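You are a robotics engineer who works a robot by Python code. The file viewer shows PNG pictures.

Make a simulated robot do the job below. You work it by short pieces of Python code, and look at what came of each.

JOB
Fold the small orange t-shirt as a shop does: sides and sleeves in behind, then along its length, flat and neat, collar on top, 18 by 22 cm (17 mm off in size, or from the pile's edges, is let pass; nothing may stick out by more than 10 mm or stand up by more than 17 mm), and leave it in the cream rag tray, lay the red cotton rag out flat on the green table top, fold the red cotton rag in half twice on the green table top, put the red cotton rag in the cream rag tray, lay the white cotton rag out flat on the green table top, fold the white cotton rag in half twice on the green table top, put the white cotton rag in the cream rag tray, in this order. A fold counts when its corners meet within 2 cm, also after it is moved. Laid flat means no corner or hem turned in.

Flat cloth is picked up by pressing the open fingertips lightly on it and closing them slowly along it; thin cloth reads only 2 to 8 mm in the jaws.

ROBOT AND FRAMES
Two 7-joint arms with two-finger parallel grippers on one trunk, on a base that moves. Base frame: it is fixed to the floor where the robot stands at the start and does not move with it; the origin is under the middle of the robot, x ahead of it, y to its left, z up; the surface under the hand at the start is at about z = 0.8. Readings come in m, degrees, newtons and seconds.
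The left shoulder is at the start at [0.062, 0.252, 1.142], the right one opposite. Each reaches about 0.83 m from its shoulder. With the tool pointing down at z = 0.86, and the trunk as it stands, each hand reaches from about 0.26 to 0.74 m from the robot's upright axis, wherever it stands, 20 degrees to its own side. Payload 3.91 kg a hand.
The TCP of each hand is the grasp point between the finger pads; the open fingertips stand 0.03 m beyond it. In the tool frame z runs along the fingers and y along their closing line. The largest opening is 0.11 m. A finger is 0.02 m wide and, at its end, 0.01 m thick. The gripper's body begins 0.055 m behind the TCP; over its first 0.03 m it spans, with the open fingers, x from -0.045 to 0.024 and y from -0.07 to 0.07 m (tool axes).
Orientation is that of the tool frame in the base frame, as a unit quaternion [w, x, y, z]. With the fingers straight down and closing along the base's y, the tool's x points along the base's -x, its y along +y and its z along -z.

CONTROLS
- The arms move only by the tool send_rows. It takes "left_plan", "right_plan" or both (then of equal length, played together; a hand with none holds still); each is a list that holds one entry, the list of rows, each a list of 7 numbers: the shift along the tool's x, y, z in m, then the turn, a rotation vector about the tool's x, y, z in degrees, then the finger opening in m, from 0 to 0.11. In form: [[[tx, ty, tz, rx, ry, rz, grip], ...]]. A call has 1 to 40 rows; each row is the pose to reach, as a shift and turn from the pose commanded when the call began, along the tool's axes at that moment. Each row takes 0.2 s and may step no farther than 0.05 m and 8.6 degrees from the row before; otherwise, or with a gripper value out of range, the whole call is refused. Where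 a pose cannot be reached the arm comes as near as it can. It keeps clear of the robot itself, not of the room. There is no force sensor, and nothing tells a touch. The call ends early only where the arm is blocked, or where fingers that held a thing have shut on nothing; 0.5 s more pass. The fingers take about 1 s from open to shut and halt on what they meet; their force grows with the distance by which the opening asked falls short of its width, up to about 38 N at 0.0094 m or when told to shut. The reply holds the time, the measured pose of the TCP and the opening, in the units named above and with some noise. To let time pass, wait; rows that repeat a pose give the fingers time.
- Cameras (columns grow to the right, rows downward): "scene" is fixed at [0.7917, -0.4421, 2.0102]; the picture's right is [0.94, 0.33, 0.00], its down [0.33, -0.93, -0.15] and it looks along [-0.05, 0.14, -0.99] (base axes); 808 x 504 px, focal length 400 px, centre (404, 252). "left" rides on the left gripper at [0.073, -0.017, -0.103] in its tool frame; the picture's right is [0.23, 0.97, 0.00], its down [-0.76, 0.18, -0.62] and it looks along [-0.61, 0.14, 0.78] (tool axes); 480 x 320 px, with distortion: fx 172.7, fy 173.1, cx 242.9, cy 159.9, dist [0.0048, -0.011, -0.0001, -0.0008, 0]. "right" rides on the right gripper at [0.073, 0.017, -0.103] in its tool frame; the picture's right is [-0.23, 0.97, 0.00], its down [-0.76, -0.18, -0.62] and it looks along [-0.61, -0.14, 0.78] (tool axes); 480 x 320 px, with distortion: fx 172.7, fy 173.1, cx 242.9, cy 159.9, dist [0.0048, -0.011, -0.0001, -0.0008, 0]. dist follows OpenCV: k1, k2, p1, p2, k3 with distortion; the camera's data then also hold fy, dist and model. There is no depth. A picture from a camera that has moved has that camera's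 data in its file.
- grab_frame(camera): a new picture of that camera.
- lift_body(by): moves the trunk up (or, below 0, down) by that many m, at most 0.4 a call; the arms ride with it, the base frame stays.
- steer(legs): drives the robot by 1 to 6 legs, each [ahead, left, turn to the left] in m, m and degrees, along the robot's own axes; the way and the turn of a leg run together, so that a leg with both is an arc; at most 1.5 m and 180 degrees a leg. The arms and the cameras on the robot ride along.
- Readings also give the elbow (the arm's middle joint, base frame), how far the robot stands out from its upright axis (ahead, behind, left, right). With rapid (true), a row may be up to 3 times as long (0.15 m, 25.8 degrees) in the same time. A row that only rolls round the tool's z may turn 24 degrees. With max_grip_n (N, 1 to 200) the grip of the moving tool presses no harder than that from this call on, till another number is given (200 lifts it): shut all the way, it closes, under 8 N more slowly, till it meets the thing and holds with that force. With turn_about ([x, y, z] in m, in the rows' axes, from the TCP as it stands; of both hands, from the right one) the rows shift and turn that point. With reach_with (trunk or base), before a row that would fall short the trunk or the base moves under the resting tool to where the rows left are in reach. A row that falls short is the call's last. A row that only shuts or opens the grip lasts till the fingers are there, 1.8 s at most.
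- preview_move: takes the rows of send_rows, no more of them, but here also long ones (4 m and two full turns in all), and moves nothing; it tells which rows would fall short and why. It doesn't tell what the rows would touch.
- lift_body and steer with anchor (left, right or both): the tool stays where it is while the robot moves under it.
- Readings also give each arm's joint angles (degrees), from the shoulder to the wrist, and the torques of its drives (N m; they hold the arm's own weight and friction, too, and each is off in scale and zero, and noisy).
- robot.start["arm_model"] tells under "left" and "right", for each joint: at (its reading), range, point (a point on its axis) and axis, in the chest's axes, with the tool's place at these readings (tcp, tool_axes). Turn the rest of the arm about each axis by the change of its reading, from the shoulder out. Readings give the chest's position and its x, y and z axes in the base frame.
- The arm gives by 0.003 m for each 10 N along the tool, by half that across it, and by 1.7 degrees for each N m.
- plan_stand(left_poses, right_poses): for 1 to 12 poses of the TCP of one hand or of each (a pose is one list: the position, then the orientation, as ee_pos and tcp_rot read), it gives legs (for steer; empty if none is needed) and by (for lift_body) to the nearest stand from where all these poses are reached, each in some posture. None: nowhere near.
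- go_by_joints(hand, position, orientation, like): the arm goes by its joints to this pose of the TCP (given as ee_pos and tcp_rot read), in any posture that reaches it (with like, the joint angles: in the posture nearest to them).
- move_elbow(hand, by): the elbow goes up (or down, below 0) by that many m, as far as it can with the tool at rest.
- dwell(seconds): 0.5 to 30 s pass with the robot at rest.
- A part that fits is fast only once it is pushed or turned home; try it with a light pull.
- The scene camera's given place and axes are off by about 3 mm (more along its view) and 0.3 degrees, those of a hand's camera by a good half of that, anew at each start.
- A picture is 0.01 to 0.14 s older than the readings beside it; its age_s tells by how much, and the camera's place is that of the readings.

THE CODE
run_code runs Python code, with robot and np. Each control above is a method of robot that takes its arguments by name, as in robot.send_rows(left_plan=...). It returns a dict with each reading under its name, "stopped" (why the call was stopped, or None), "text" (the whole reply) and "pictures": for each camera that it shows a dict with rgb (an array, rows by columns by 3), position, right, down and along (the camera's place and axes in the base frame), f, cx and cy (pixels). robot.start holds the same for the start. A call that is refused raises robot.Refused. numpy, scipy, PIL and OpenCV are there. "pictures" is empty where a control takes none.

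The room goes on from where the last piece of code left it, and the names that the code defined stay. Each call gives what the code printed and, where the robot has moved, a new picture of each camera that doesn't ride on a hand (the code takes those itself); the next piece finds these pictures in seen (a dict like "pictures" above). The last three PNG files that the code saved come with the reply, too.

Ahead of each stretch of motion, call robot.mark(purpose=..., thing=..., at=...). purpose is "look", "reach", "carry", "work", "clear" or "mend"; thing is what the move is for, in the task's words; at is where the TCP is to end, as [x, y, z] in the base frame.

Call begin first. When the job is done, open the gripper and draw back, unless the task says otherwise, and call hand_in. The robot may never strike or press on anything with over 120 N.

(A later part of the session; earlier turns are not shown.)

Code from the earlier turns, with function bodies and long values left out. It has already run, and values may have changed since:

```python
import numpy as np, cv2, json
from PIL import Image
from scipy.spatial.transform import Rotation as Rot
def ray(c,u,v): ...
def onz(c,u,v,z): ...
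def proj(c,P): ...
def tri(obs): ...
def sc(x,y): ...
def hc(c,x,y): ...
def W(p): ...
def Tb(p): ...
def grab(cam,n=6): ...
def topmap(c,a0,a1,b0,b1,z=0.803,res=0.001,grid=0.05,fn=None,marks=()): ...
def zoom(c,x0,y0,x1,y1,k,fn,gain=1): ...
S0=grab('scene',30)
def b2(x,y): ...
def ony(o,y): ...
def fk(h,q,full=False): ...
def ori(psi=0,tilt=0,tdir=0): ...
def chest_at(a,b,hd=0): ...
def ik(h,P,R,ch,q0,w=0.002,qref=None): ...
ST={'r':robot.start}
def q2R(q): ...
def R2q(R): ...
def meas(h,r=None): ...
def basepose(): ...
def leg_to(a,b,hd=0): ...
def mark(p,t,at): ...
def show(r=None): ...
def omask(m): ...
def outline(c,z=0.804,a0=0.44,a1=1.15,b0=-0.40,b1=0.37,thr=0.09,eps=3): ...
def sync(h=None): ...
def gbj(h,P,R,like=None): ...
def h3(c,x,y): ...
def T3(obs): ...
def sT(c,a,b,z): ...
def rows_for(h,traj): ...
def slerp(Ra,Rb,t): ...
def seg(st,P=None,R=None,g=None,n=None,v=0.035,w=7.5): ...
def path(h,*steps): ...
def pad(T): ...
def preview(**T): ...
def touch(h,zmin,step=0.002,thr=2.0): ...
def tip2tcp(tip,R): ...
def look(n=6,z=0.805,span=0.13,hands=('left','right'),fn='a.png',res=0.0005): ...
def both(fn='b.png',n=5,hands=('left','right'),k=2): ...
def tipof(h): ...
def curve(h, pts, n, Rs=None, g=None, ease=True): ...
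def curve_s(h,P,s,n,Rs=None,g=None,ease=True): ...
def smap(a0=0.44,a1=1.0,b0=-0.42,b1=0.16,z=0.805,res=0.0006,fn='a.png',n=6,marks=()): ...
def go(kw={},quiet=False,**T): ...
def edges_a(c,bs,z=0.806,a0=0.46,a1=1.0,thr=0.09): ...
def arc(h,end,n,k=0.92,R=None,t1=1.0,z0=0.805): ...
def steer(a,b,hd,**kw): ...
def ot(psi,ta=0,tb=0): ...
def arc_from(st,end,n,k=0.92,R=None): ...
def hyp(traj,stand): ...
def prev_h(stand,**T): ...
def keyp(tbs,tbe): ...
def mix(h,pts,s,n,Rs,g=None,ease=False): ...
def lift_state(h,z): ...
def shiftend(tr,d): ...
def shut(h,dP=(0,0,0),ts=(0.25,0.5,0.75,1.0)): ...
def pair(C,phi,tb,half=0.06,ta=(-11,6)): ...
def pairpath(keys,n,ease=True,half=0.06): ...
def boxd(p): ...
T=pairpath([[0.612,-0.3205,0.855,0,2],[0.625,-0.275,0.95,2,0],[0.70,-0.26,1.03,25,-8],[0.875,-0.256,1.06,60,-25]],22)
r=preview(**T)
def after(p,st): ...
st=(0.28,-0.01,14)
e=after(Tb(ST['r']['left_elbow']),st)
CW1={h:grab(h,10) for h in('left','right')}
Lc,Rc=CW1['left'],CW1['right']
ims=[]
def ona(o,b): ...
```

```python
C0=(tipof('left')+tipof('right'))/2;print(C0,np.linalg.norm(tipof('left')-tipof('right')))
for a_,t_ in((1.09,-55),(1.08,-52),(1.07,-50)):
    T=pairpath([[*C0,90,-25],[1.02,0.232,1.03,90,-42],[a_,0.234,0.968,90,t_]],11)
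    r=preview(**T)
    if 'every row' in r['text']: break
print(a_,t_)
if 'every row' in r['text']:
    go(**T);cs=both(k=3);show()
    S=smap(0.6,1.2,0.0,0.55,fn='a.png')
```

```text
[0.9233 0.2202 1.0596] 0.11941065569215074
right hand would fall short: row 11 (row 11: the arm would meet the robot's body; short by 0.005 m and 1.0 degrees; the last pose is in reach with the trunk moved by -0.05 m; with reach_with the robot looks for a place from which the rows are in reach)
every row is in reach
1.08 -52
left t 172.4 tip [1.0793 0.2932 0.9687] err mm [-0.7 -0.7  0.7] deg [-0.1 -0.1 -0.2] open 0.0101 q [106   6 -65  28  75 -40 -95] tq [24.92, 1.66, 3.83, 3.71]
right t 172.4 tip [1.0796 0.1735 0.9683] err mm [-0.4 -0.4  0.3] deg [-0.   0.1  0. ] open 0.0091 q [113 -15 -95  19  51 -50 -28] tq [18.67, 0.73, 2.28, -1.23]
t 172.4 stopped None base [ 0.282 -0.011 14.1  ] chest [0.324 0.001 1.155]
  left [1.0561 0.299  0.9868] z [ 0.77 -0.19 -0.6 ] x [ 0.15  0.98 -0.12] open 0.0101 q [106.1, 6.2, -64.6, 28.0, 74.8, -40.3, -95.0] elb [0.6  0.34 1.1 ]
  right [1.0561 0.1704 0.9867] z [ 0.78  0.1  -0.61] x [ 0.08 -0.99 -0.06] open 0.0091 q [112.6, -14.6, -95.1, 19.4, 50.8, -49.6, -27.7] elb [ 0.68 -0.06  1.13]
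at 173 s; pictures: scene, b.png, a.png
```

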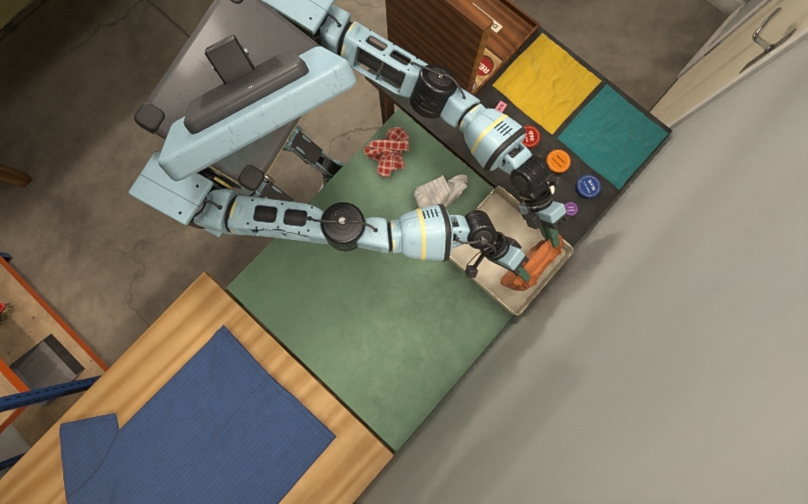

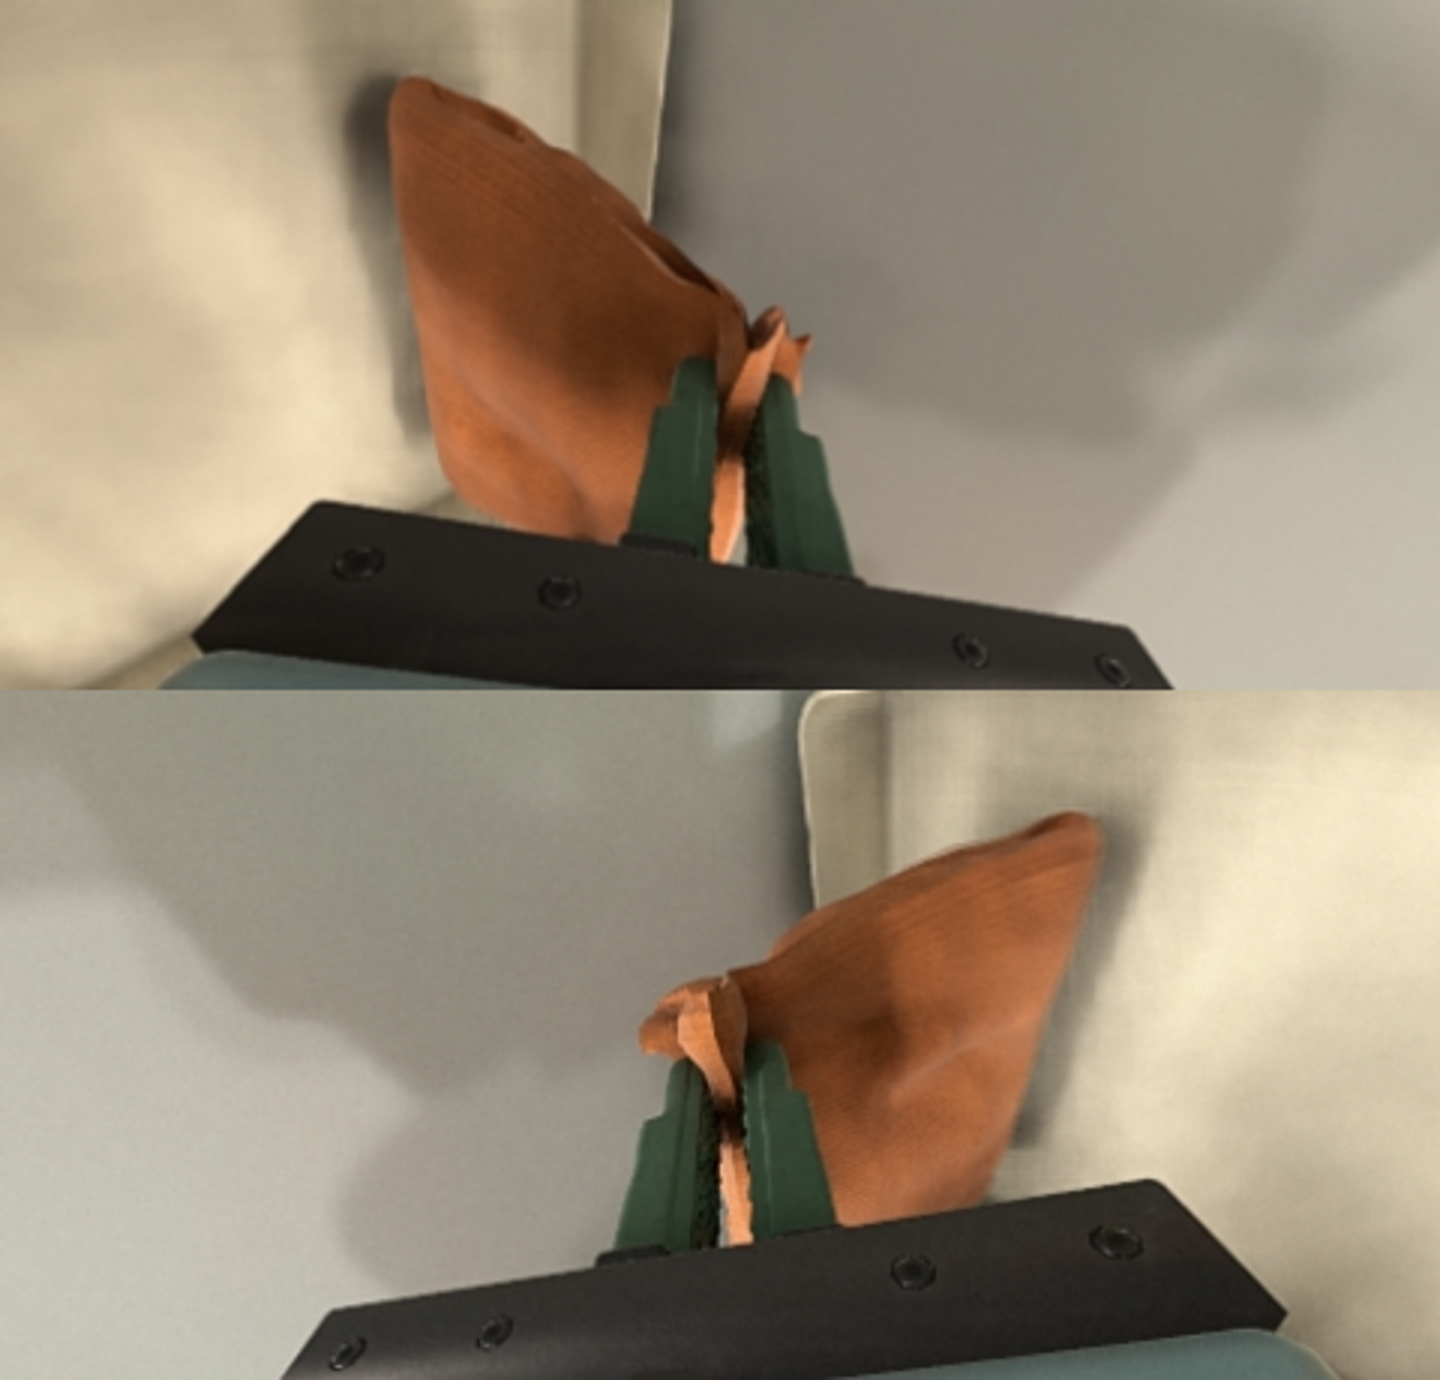

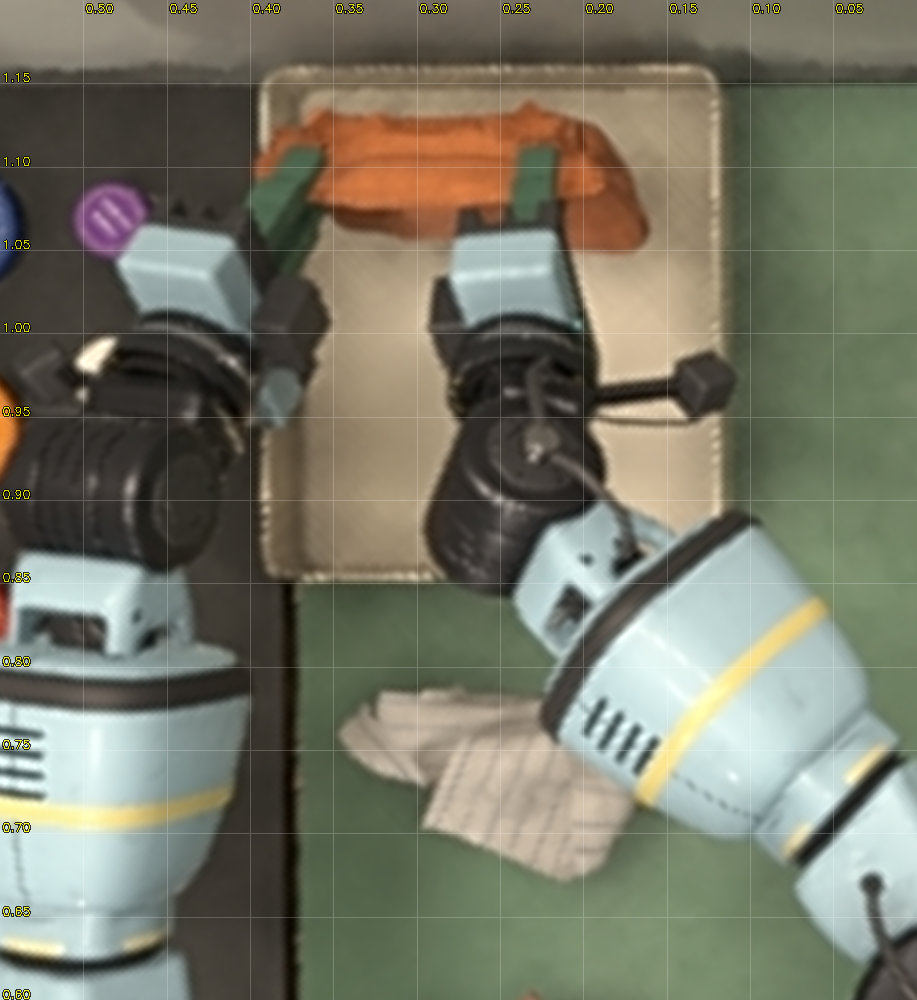

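```python
T=pairpath([[1.08,0.234,0.968,90,-52],[1.068,0.234,0.952,90,-52],[1.035,0.234,0.938,90,-52],[1.005,0.234,0.915,90,-50]],10)
r=preview(**T)
go(**T);cs=both(k=3);print(Tb(ST['r']['left_elbow']),boxd(Tb(ST['r']['left_elbow'])))
S=smap(0.75,1.2,0.0,0.5,fn='a.png',res=0.0005)
```

```text
every row is in reach
left t 175.8 tip [1.0051 0.2931 0.915 ] err mm [-0.  -0.9 -0.1] deg [-0.  -0.3  0. ] open 0.0101 q [ 98  25 -73  65  60 -41 -66] tq [22.62, 2.2, 7.65, 2.4]
right t 175.8 tip [1.0054 0.1737 0.9154] err mm [ 0.3 -0.2  0.3] deg [ 0.2 -0.2 -0.3] open 0.0091 q [ 112   -1 -103   57   43  -62   -2] tq [17.07, -0.43, 6.13, -1.58]
[0.546  0.4326 1.0571] 0.06737824858440344
at 176 s; pictures: scene, b.png, a.png
```

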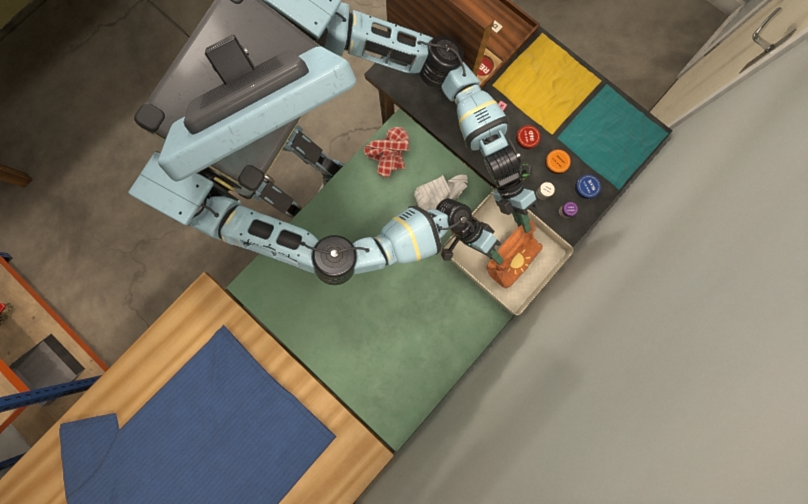

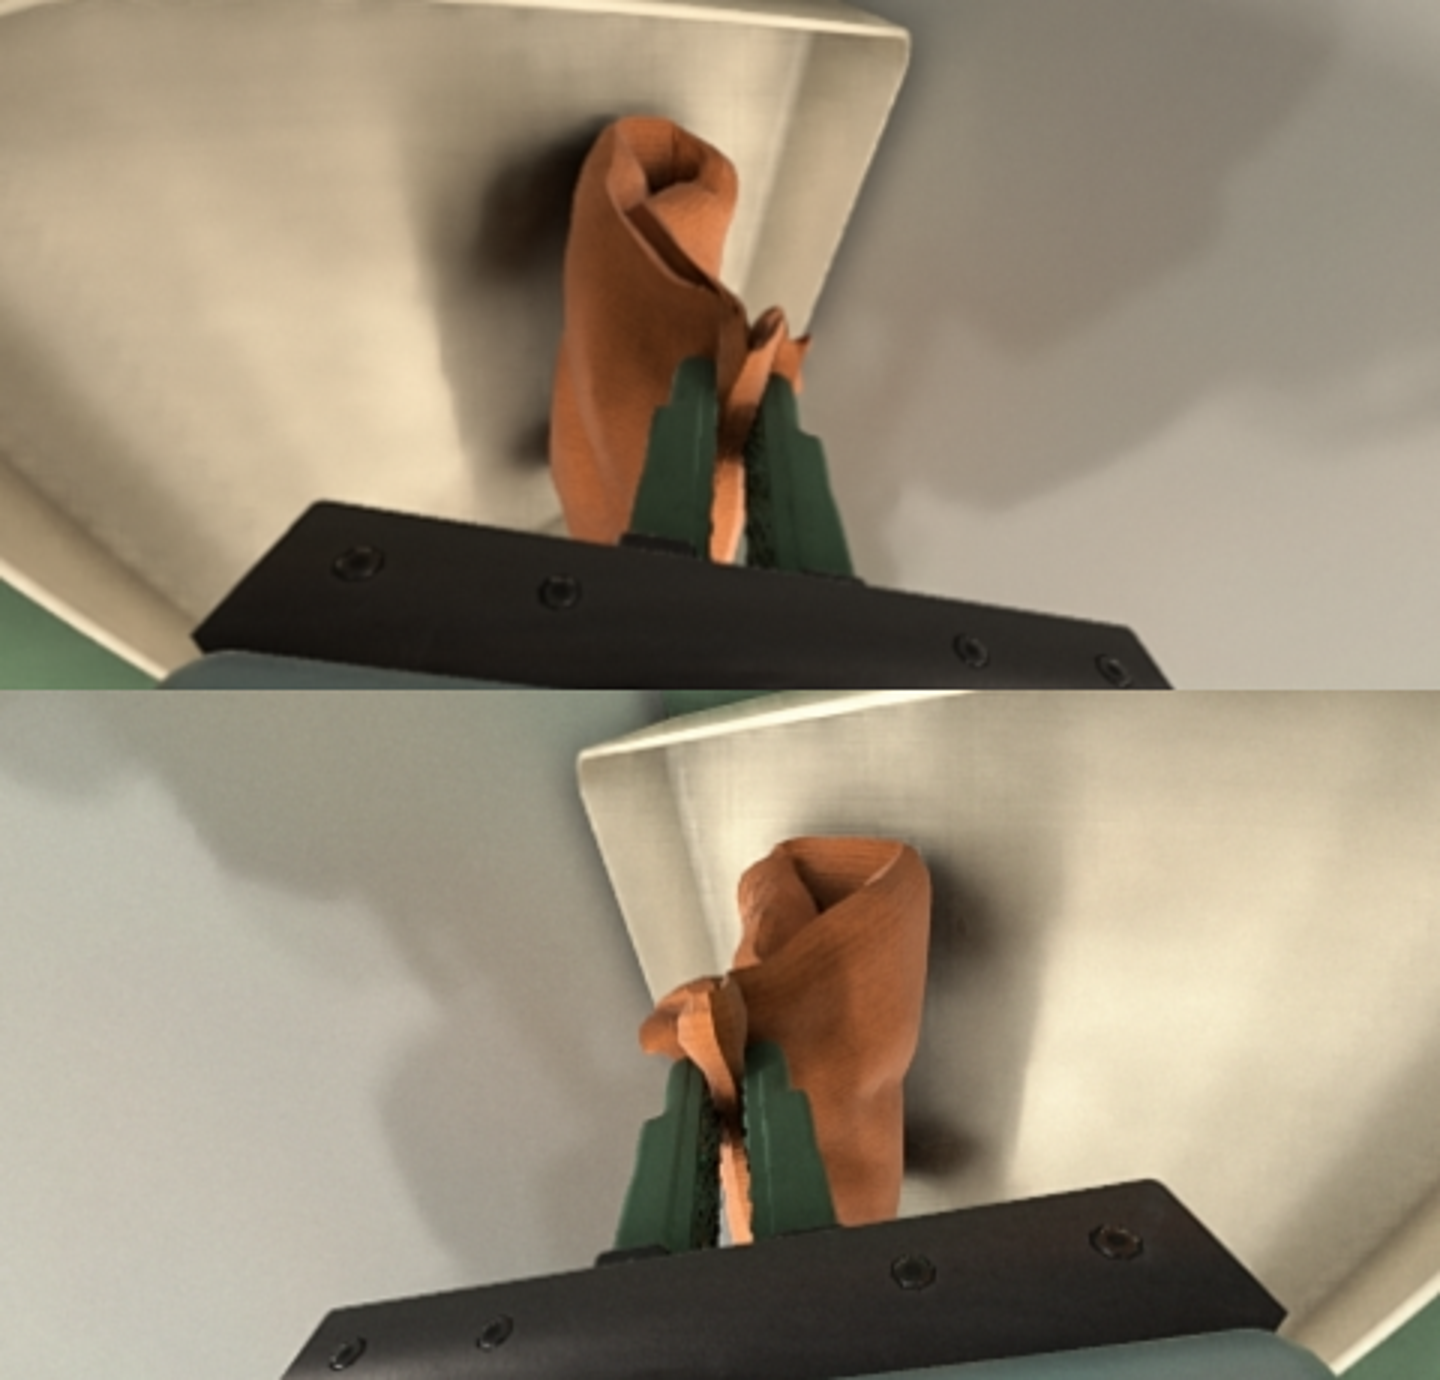

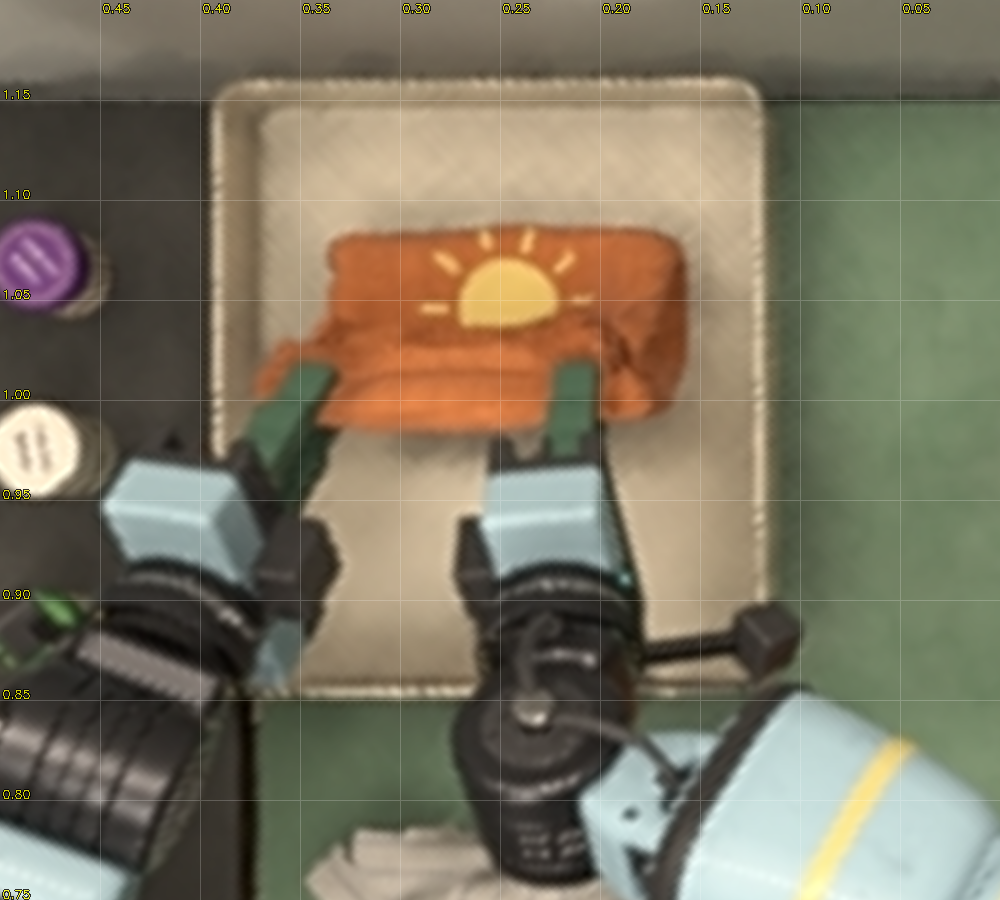

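```python
ST['r']=robot.move_elbow(hand='left',by=0.09);show();print(boxd(Tb(ST['r']['left_elbow'])))
S=grab('scene',4)
Image.fromarray(np.hstack([S0['rgb'][0:130,370:560],S['rgb'][0:130,370:560]])).resize((1520,520),Image.BICUBIC).save('a.png')
```

```text
t 177.9 stopped None base [ 0.282 -0.011 14.1  ] chest [0.324 0.001 1.154]
  left [0.9827 0.2987 0.9342] z [ 0.75 -0.19 -0.63] x [ 0.15  0.98 -0.12] open 0.0101 q [117.7, 24.3, -111.7, 65.1, 78.5, -22.6, -53.4] elb [0.56 0.43 1.14]
  right [0.9821 0.1707 0.9344] z [ 0.76  0.1  -0.64] x [ 0.08 -0.99 -0.07] open 0.0091 q [112.5, -1.2, -102.6, 56.8, 42.6, -62.1, -1.8] elb [ 0.71 -0.12  1.12]
0.10750335433080555
at 178 s; pictures: scene, a.png
```

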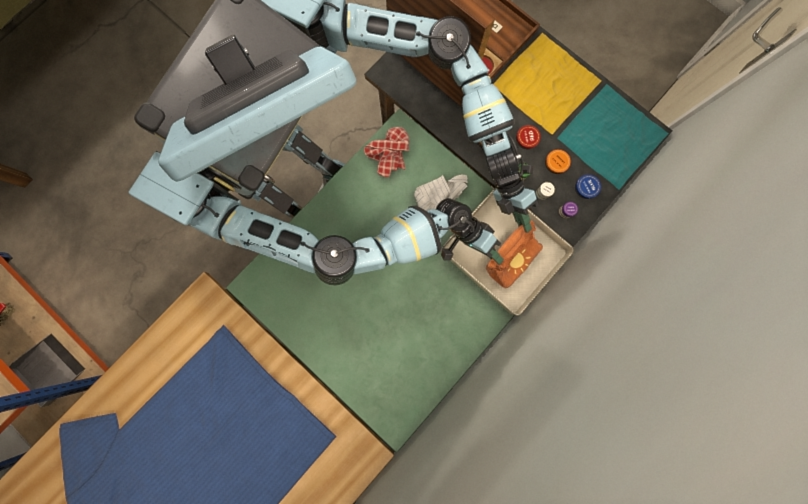

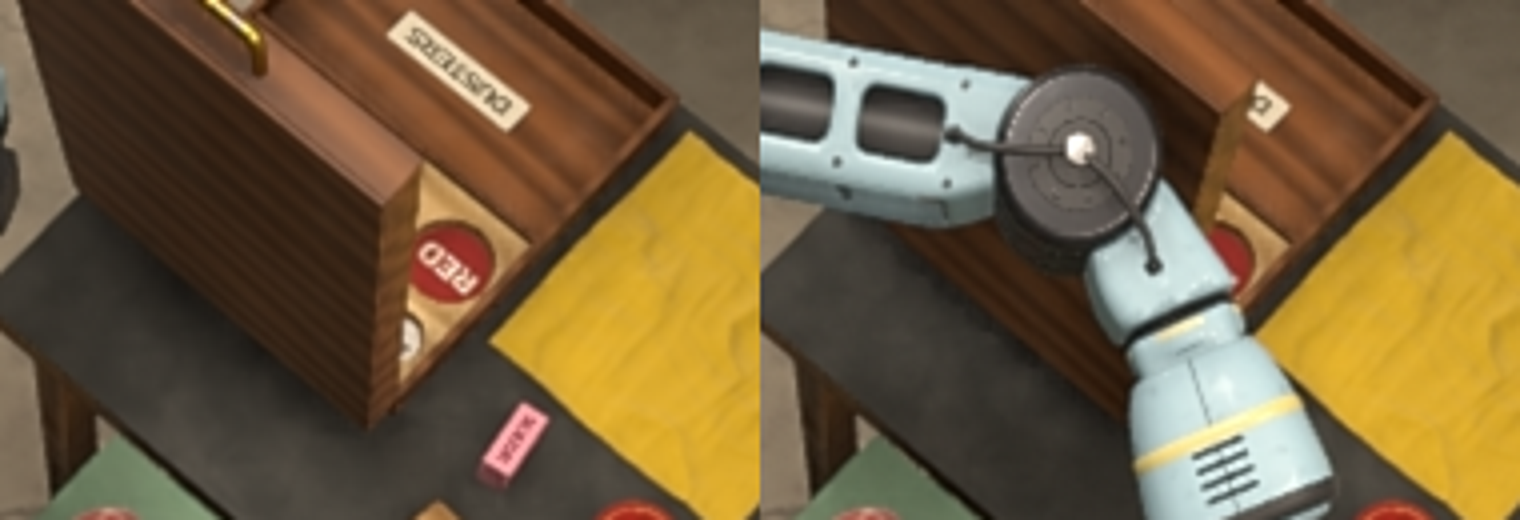

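```python
T=pairpath([[1.005,0.234,0.915,90,-50],[0.978,0.234,0.886,90,-34],[0.955,0.234,0.853,90,-24],[0.950,0.234,0.832,90,-21]],10)
chs=chest_at(*basepose())
for i in(2,5,9):
    q,e,_,p=ik('left',*T['left'][i][:2],chs,ST['r']['left_joint angles']);print(q.round(),p[3].round(3))
r=preview(**T)
if 'every row' in r['text']:
    go(**T);cs=both(k=3);print(Tb(ST['r']['left_elbow']))
    S=smap(0.75,1.2,0.0,0.5,fn='a.png',res=0.0005)
```

```text
[ 117.   23. -107.   62.   91.  -34.  -66.] [0.564 0.427 1.137]
[ 115.   21. -104.   56.   98.  -46.  -72.] [0.571 0.415 1.127]
[ 111.   17. -103.   49.  101.  -53.  -77.] [0.578 0.397 1.105]
every row is in reach
left t 183.5 tip [0.9498 0.2933 0.8333] err mm [-0.2 -0.6  1.3] deg [ 0.   0.  -0.1] open 0.0096 q [ 112   17 -106   48  105  -51  -78] tq [21.98, 1.22, 4.54, -1.37]
right t 183.5 tip [0.9494 0.1739 0.8326] err mm [-0.8 -0.   0.5] deg [-0.1 -0.3  0. ] open 0.0089 q [106  -6 -93  41  68 -66 -25] tq [16.77, 0.08, 4.39, -0.1]
[0.5808 0.3947 1.114 ]
at 185 s; pictures: scene, b.png, a.png
```

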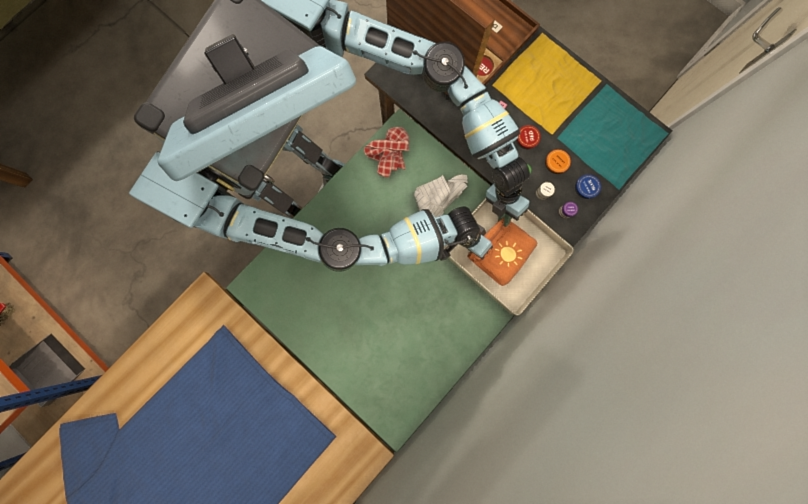

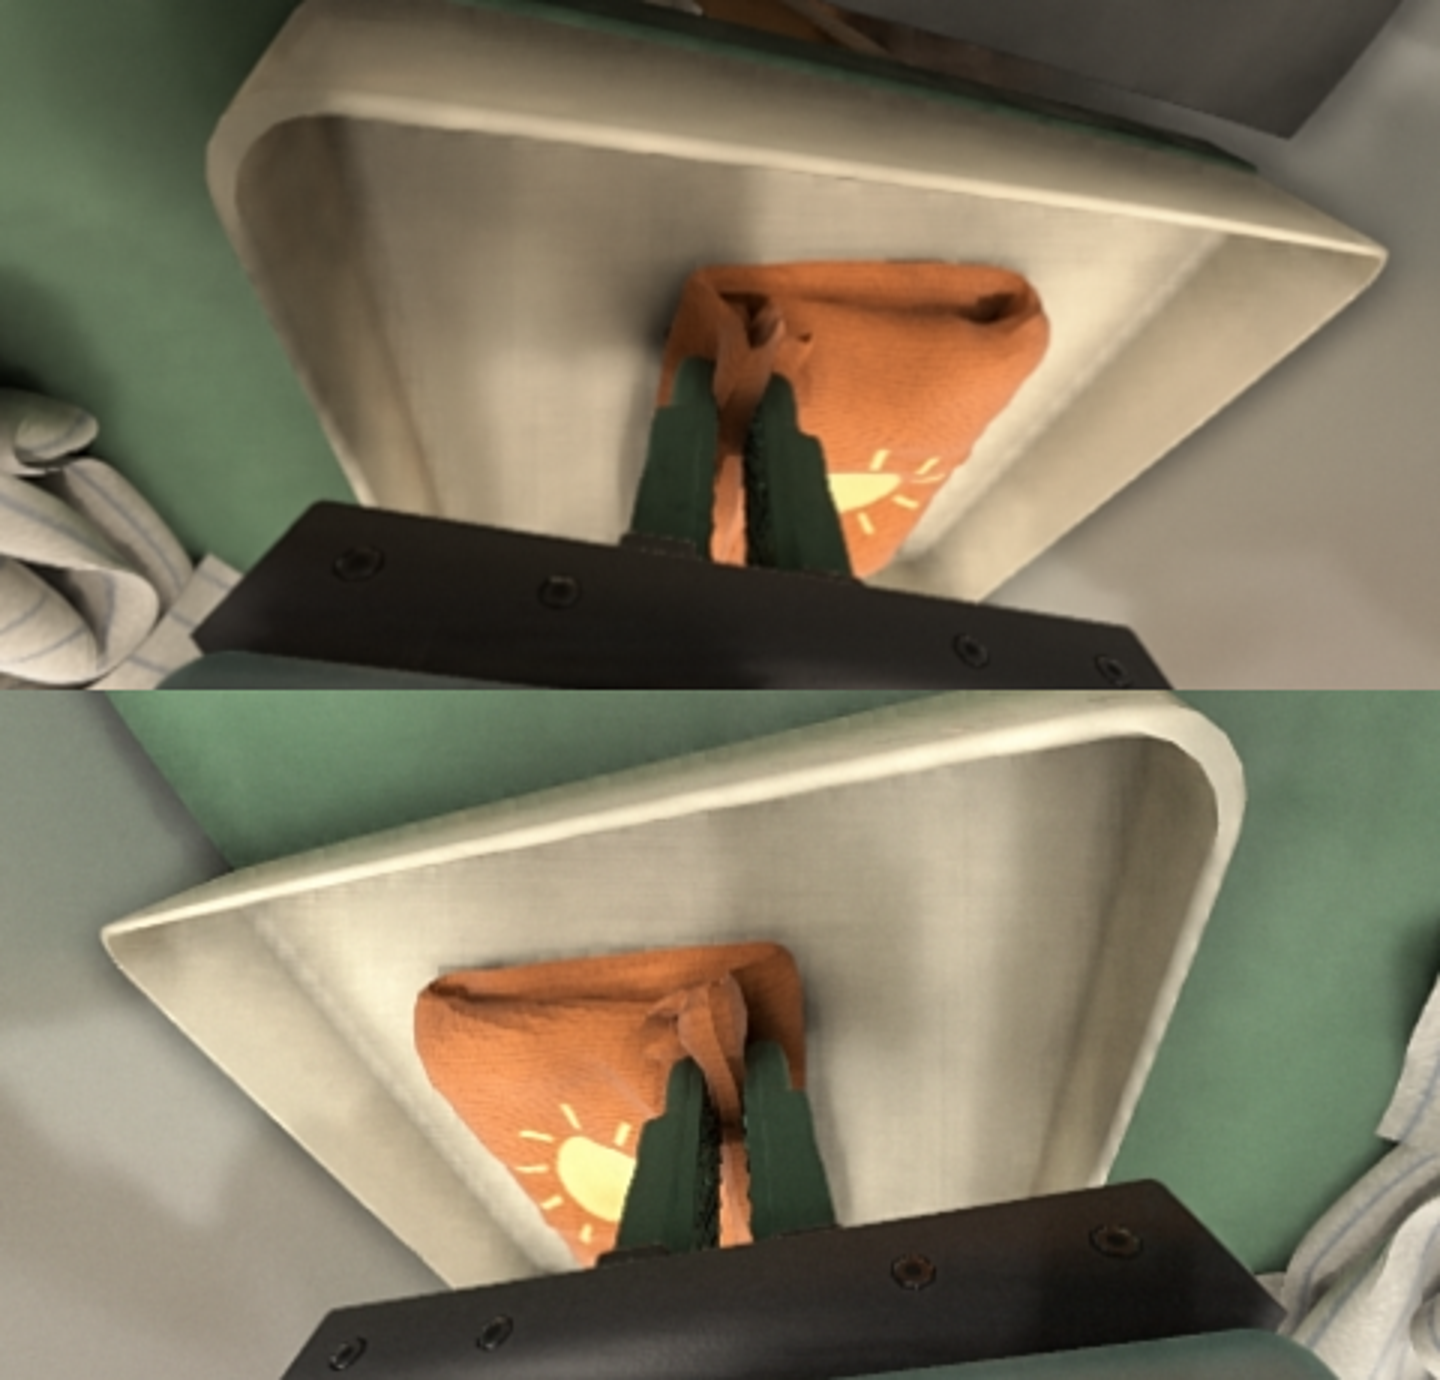

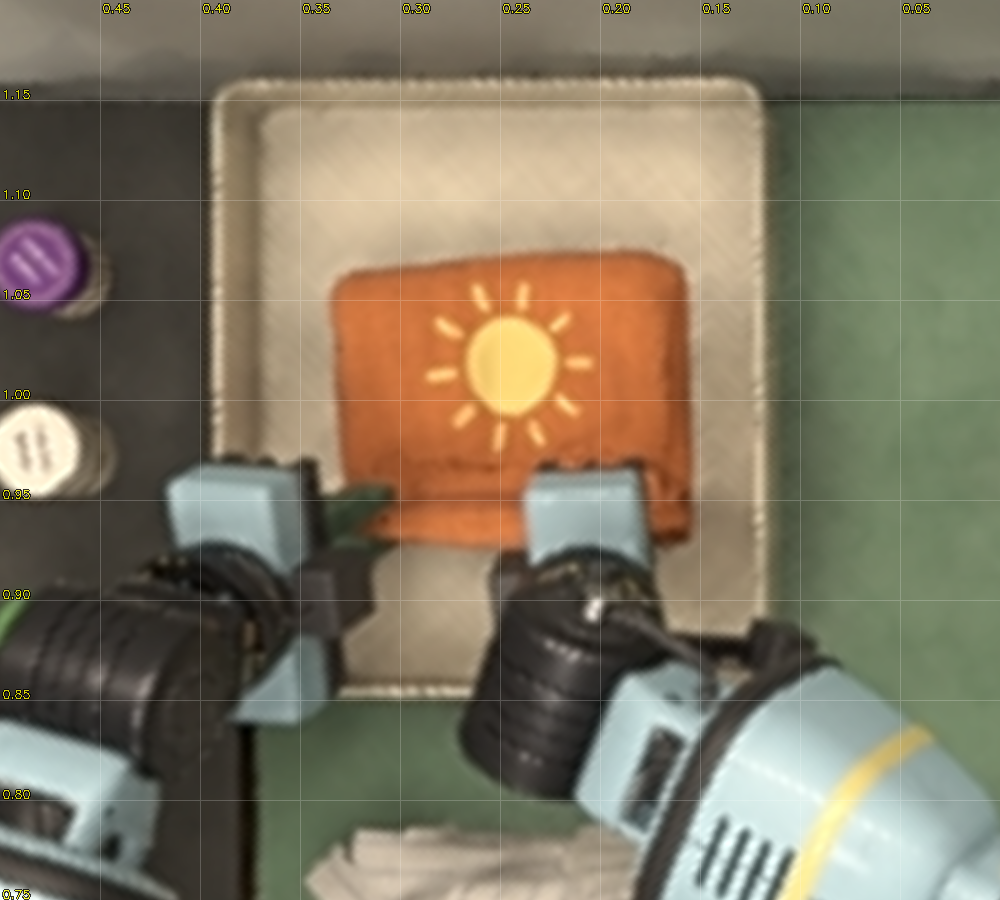

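```python
T=pairpath([[0.950,0.234,0.832,90,-21],[0.98,0.234,0.837,90,-28],[1.012,0.234,0.837,90,-36]],8)
r=preview(**T)
if 'every row' in r['text']:
    go(**T);cs=both(k=3);print(Tb(ST['r']['left_elbow']))
    S=smap(0.75,1.2,0.0,0.5,fn='a.png',res=0.0005)
```

```text
every row is in reach
left t 188.1 tip [1.0117 0.2932 0.838 ] err mm [-0.1 -0.8  1.1] deg [ 0.   0.3 -0.1] open 0.0096 q [ 107   12 -101   38  102  -38  -85] tq [23.64, 1.09, 4.86, -1.26]
right t 188.1 tip [1.0119 0.1736 0.8375] err mm [ 0.  -0.4  0.6] deg [ 0.   0.1 -0. ] open 0.0089 q [104 -11 -97  29  58 -54 -25] tq [17.82, -1.34, 3.64, -1.17]
[0.5891 0.3675 1.0891]
at 188 s; pictures: scene, b.png, a.png
```

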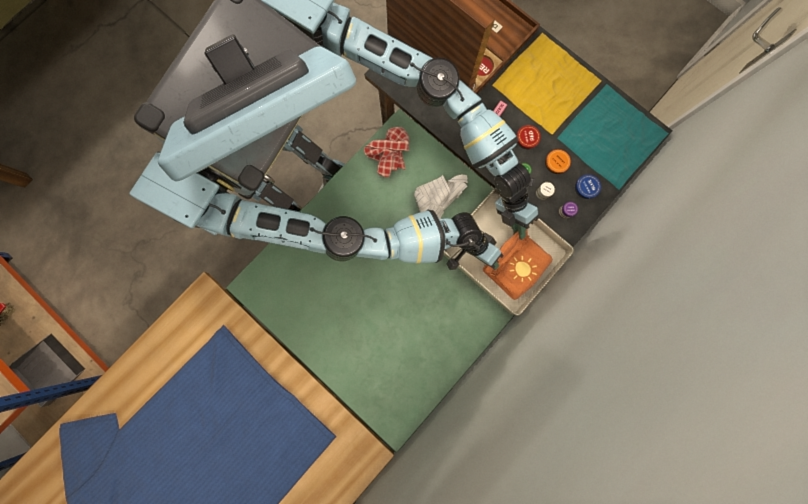

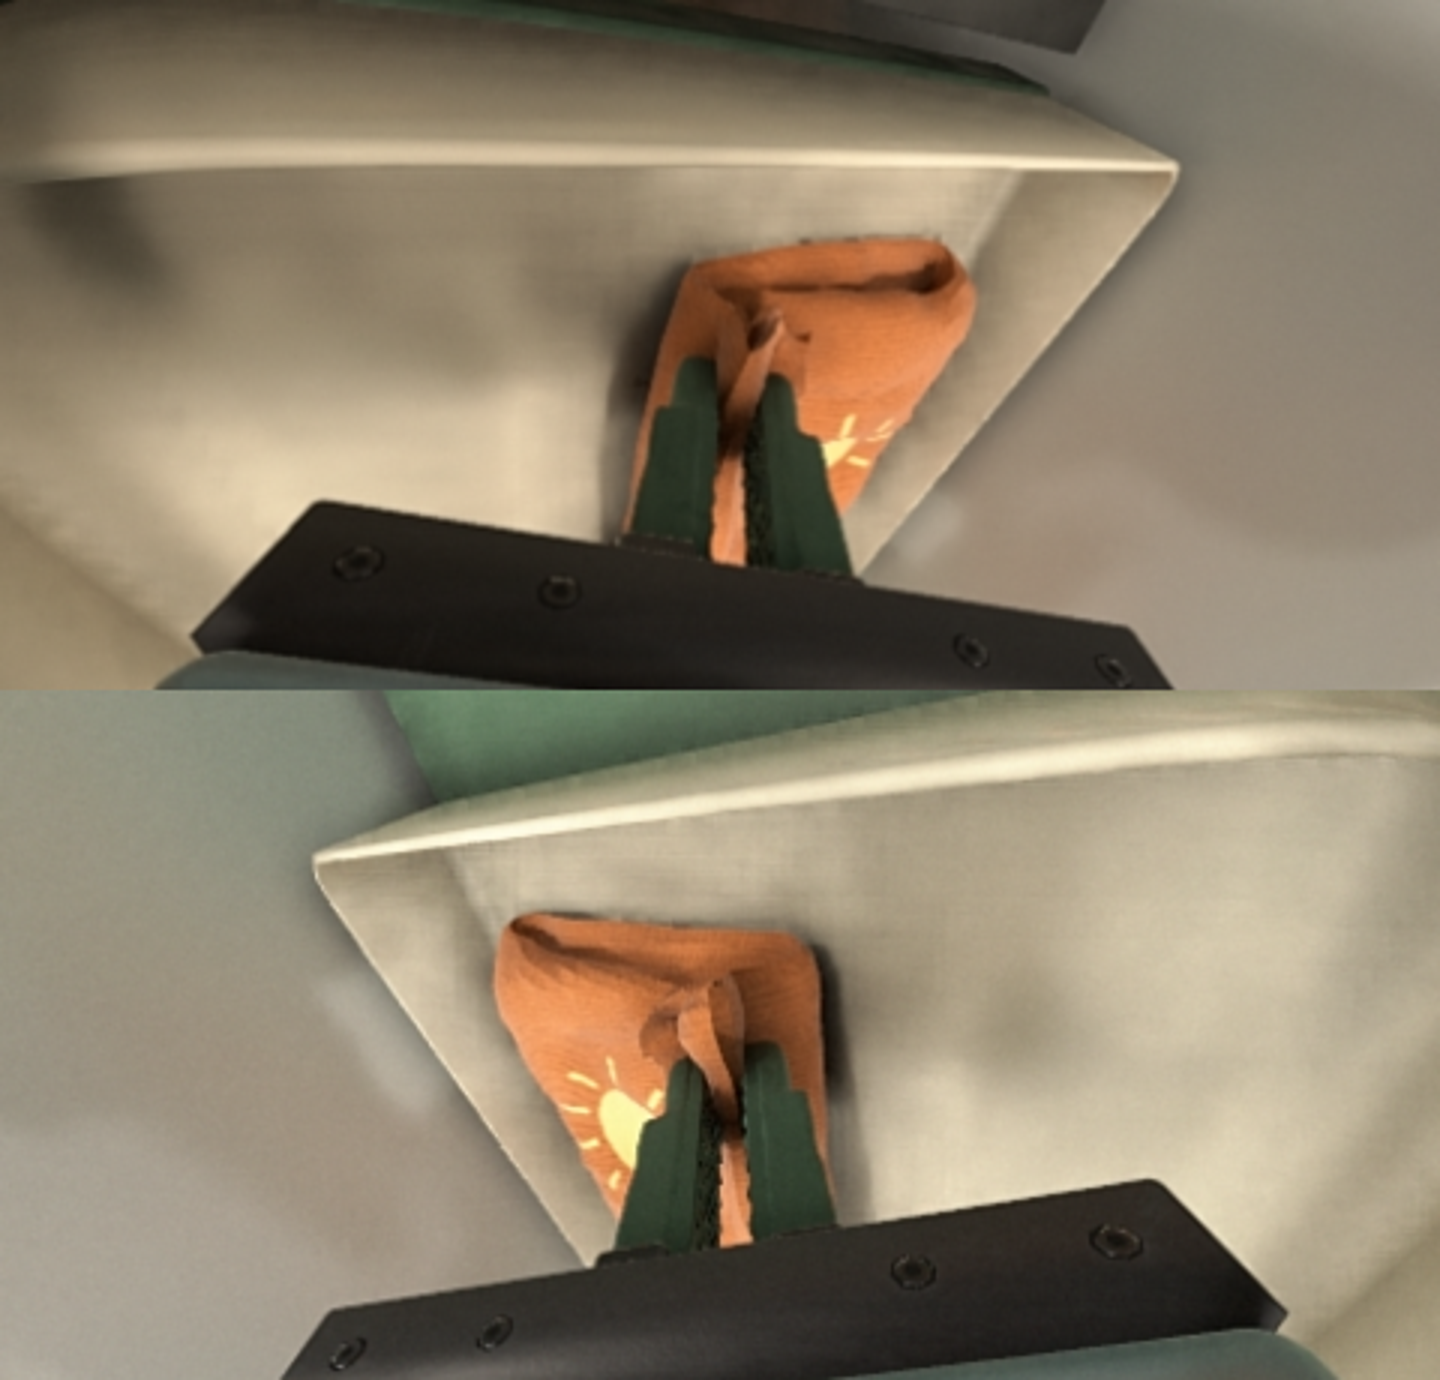

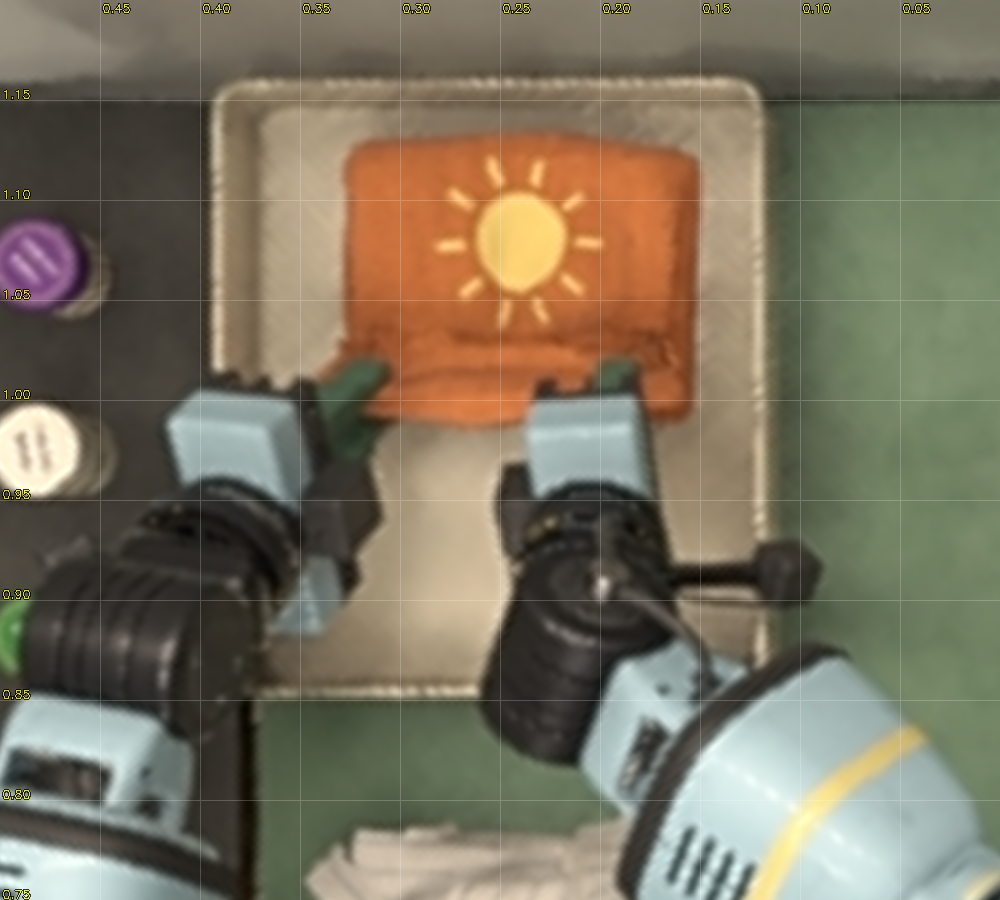

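```python
mark('clear','small orange t-shirt',[0.97,0.29,0.87])
T=pairpath([[1.012,0.234,0.837,90,-36],[0.985,0.234,0.836,90,-29]],5,ease=False)
for h in T:
    for i,x in enumerate(T[h]): x[2]=[0.02,0.03,0.04,0.048,0.052][i]
go(**T);cs=both(k=3);print(Tb(ST['r']['left_elbow']))
S=smap(0.75,1.2,0.0,0.5,fn='a.png',res=0.0005)
```

```text
left t 189.4 tip [0.9849 0.2932 0.8366] err mm [-0.1 -0.7  0.5] deg [-0.1 -0.1 -0. ] open 0.0523 q [ 110   15 -105   43  104  -44  -81] tq [24.16, 1.0, 5.6, -0.95]
right t 189.4 tip [0.9846 0.1738 0.8369] err mm [-0.5 -0.2  0.8] deg [ 0.1 -0.2  0.1] open 0.0518 q [105  -8 -94  36  61 -61 -25] tq [17.69, -1.41, 4.21, -0.51]
[0.5849 0.3822 1.1038]
at 189 s; pictures: scene, b.png, a.png
```

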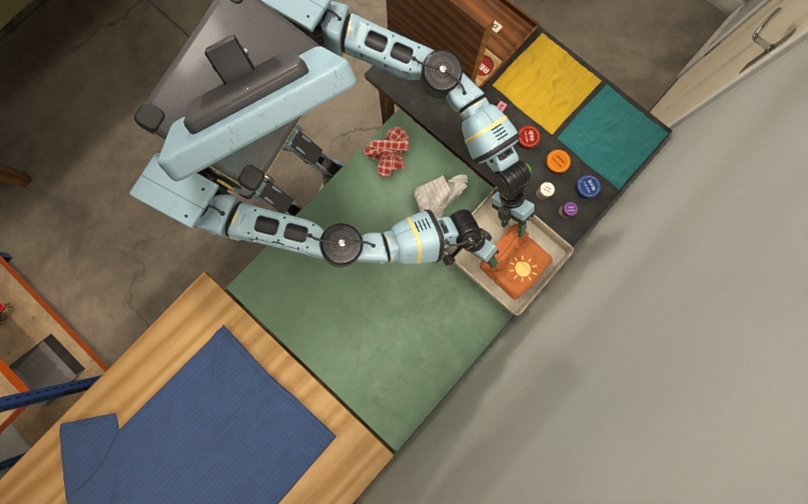

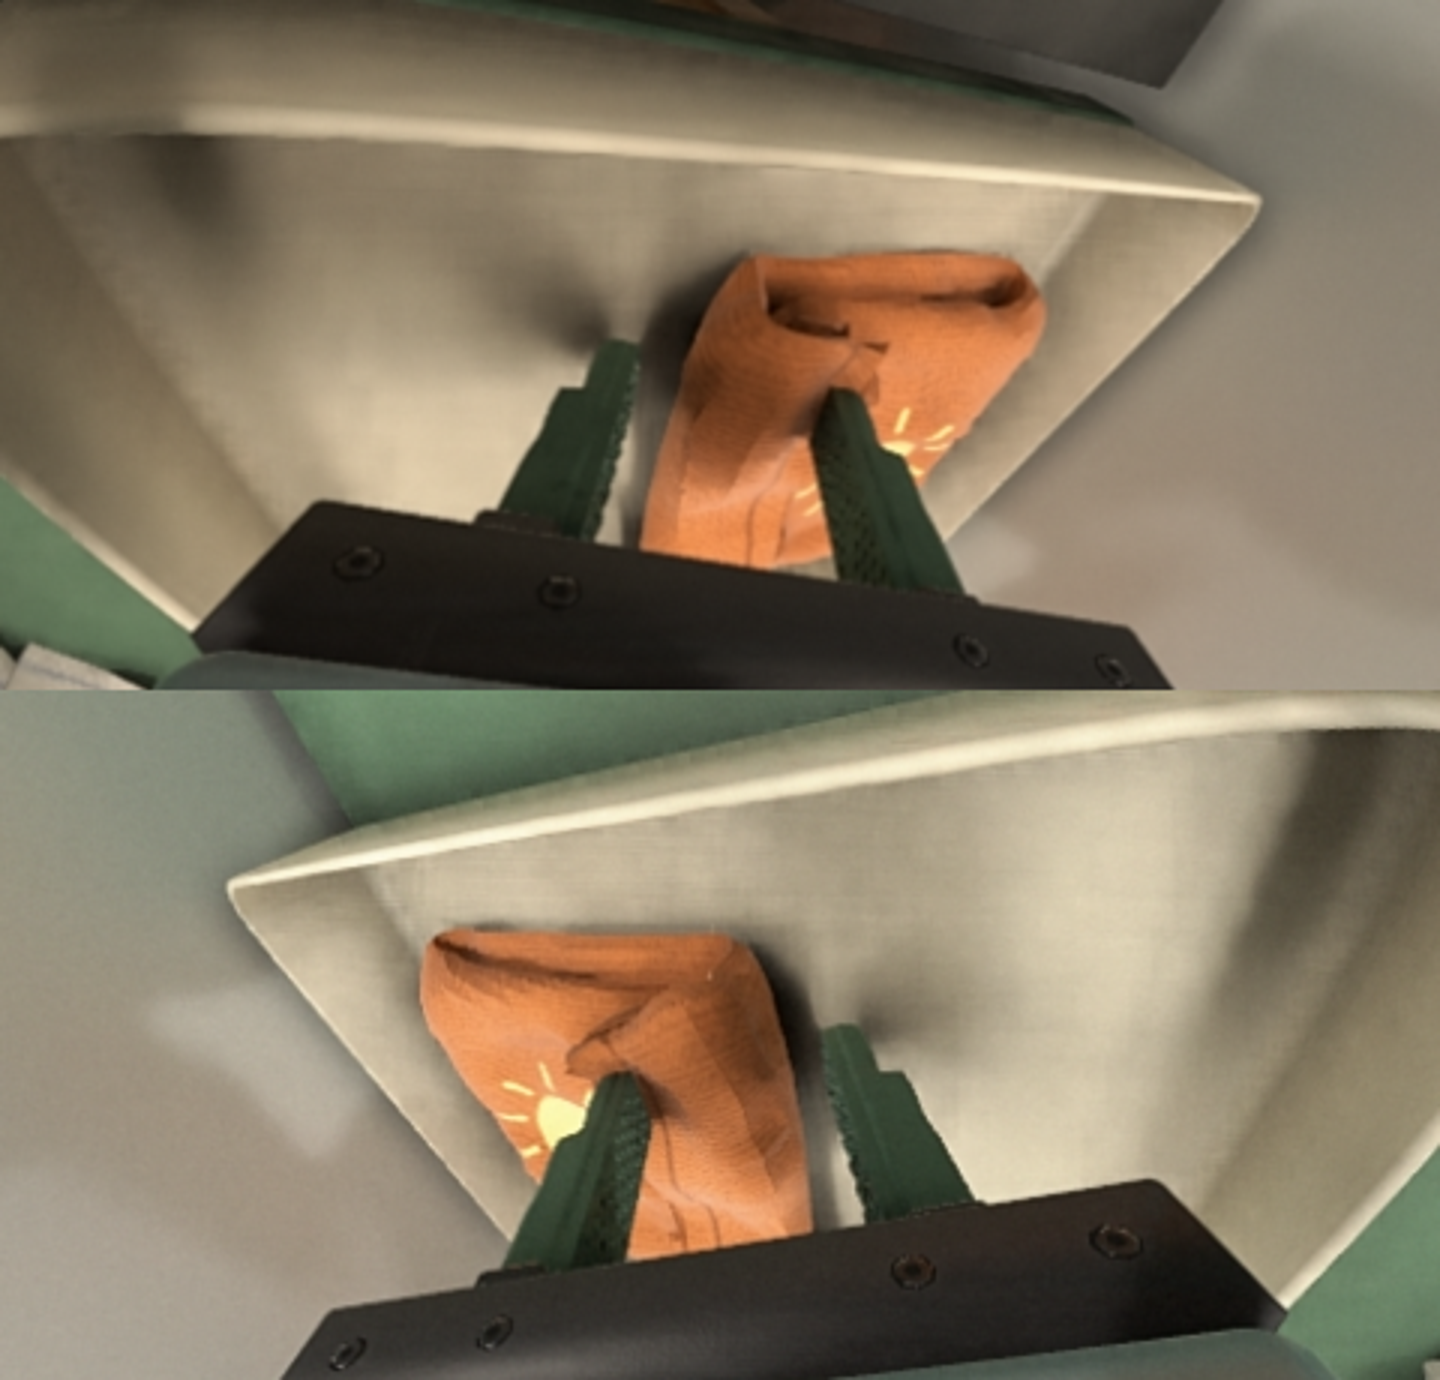

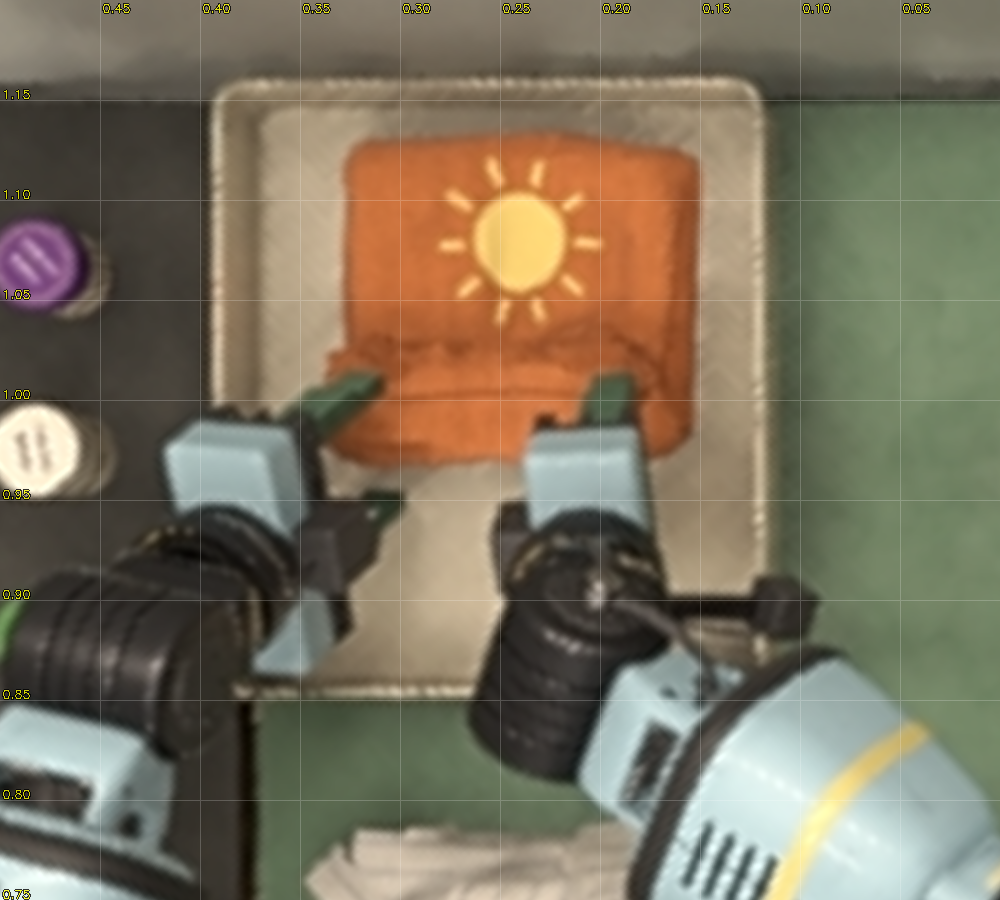

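```python
cs={h:grab(h,10) for h in('left','right')}
rows=[]
for z in(0.825,0.835,0.845):
    ims=[]
    for c in(cs['left'],cs['right']):
        topmap(c,0.94,1.16,0.12,0.35,z=z,res=0.0005,grid=0.02,fn='a.png');ims.append(np.array(Image.open('a.png')))
    topmap(S,0.935,1.155,0.129,0.359,z=z,res=0.0005,grid=0.02,fn='a.png');ims.append(np.array(Image.open('a.png'))[:ims[0].shape[0],:ims[0].shape[1]])
    n=min(i.shape[0] for i in ims);rows.append(np.hstack([i[:n,:460] for i in ims]))
Image.fromarray(np.vstack(rows)).save('a.png')
```

```text
at 189 s; pictures: a.png
```

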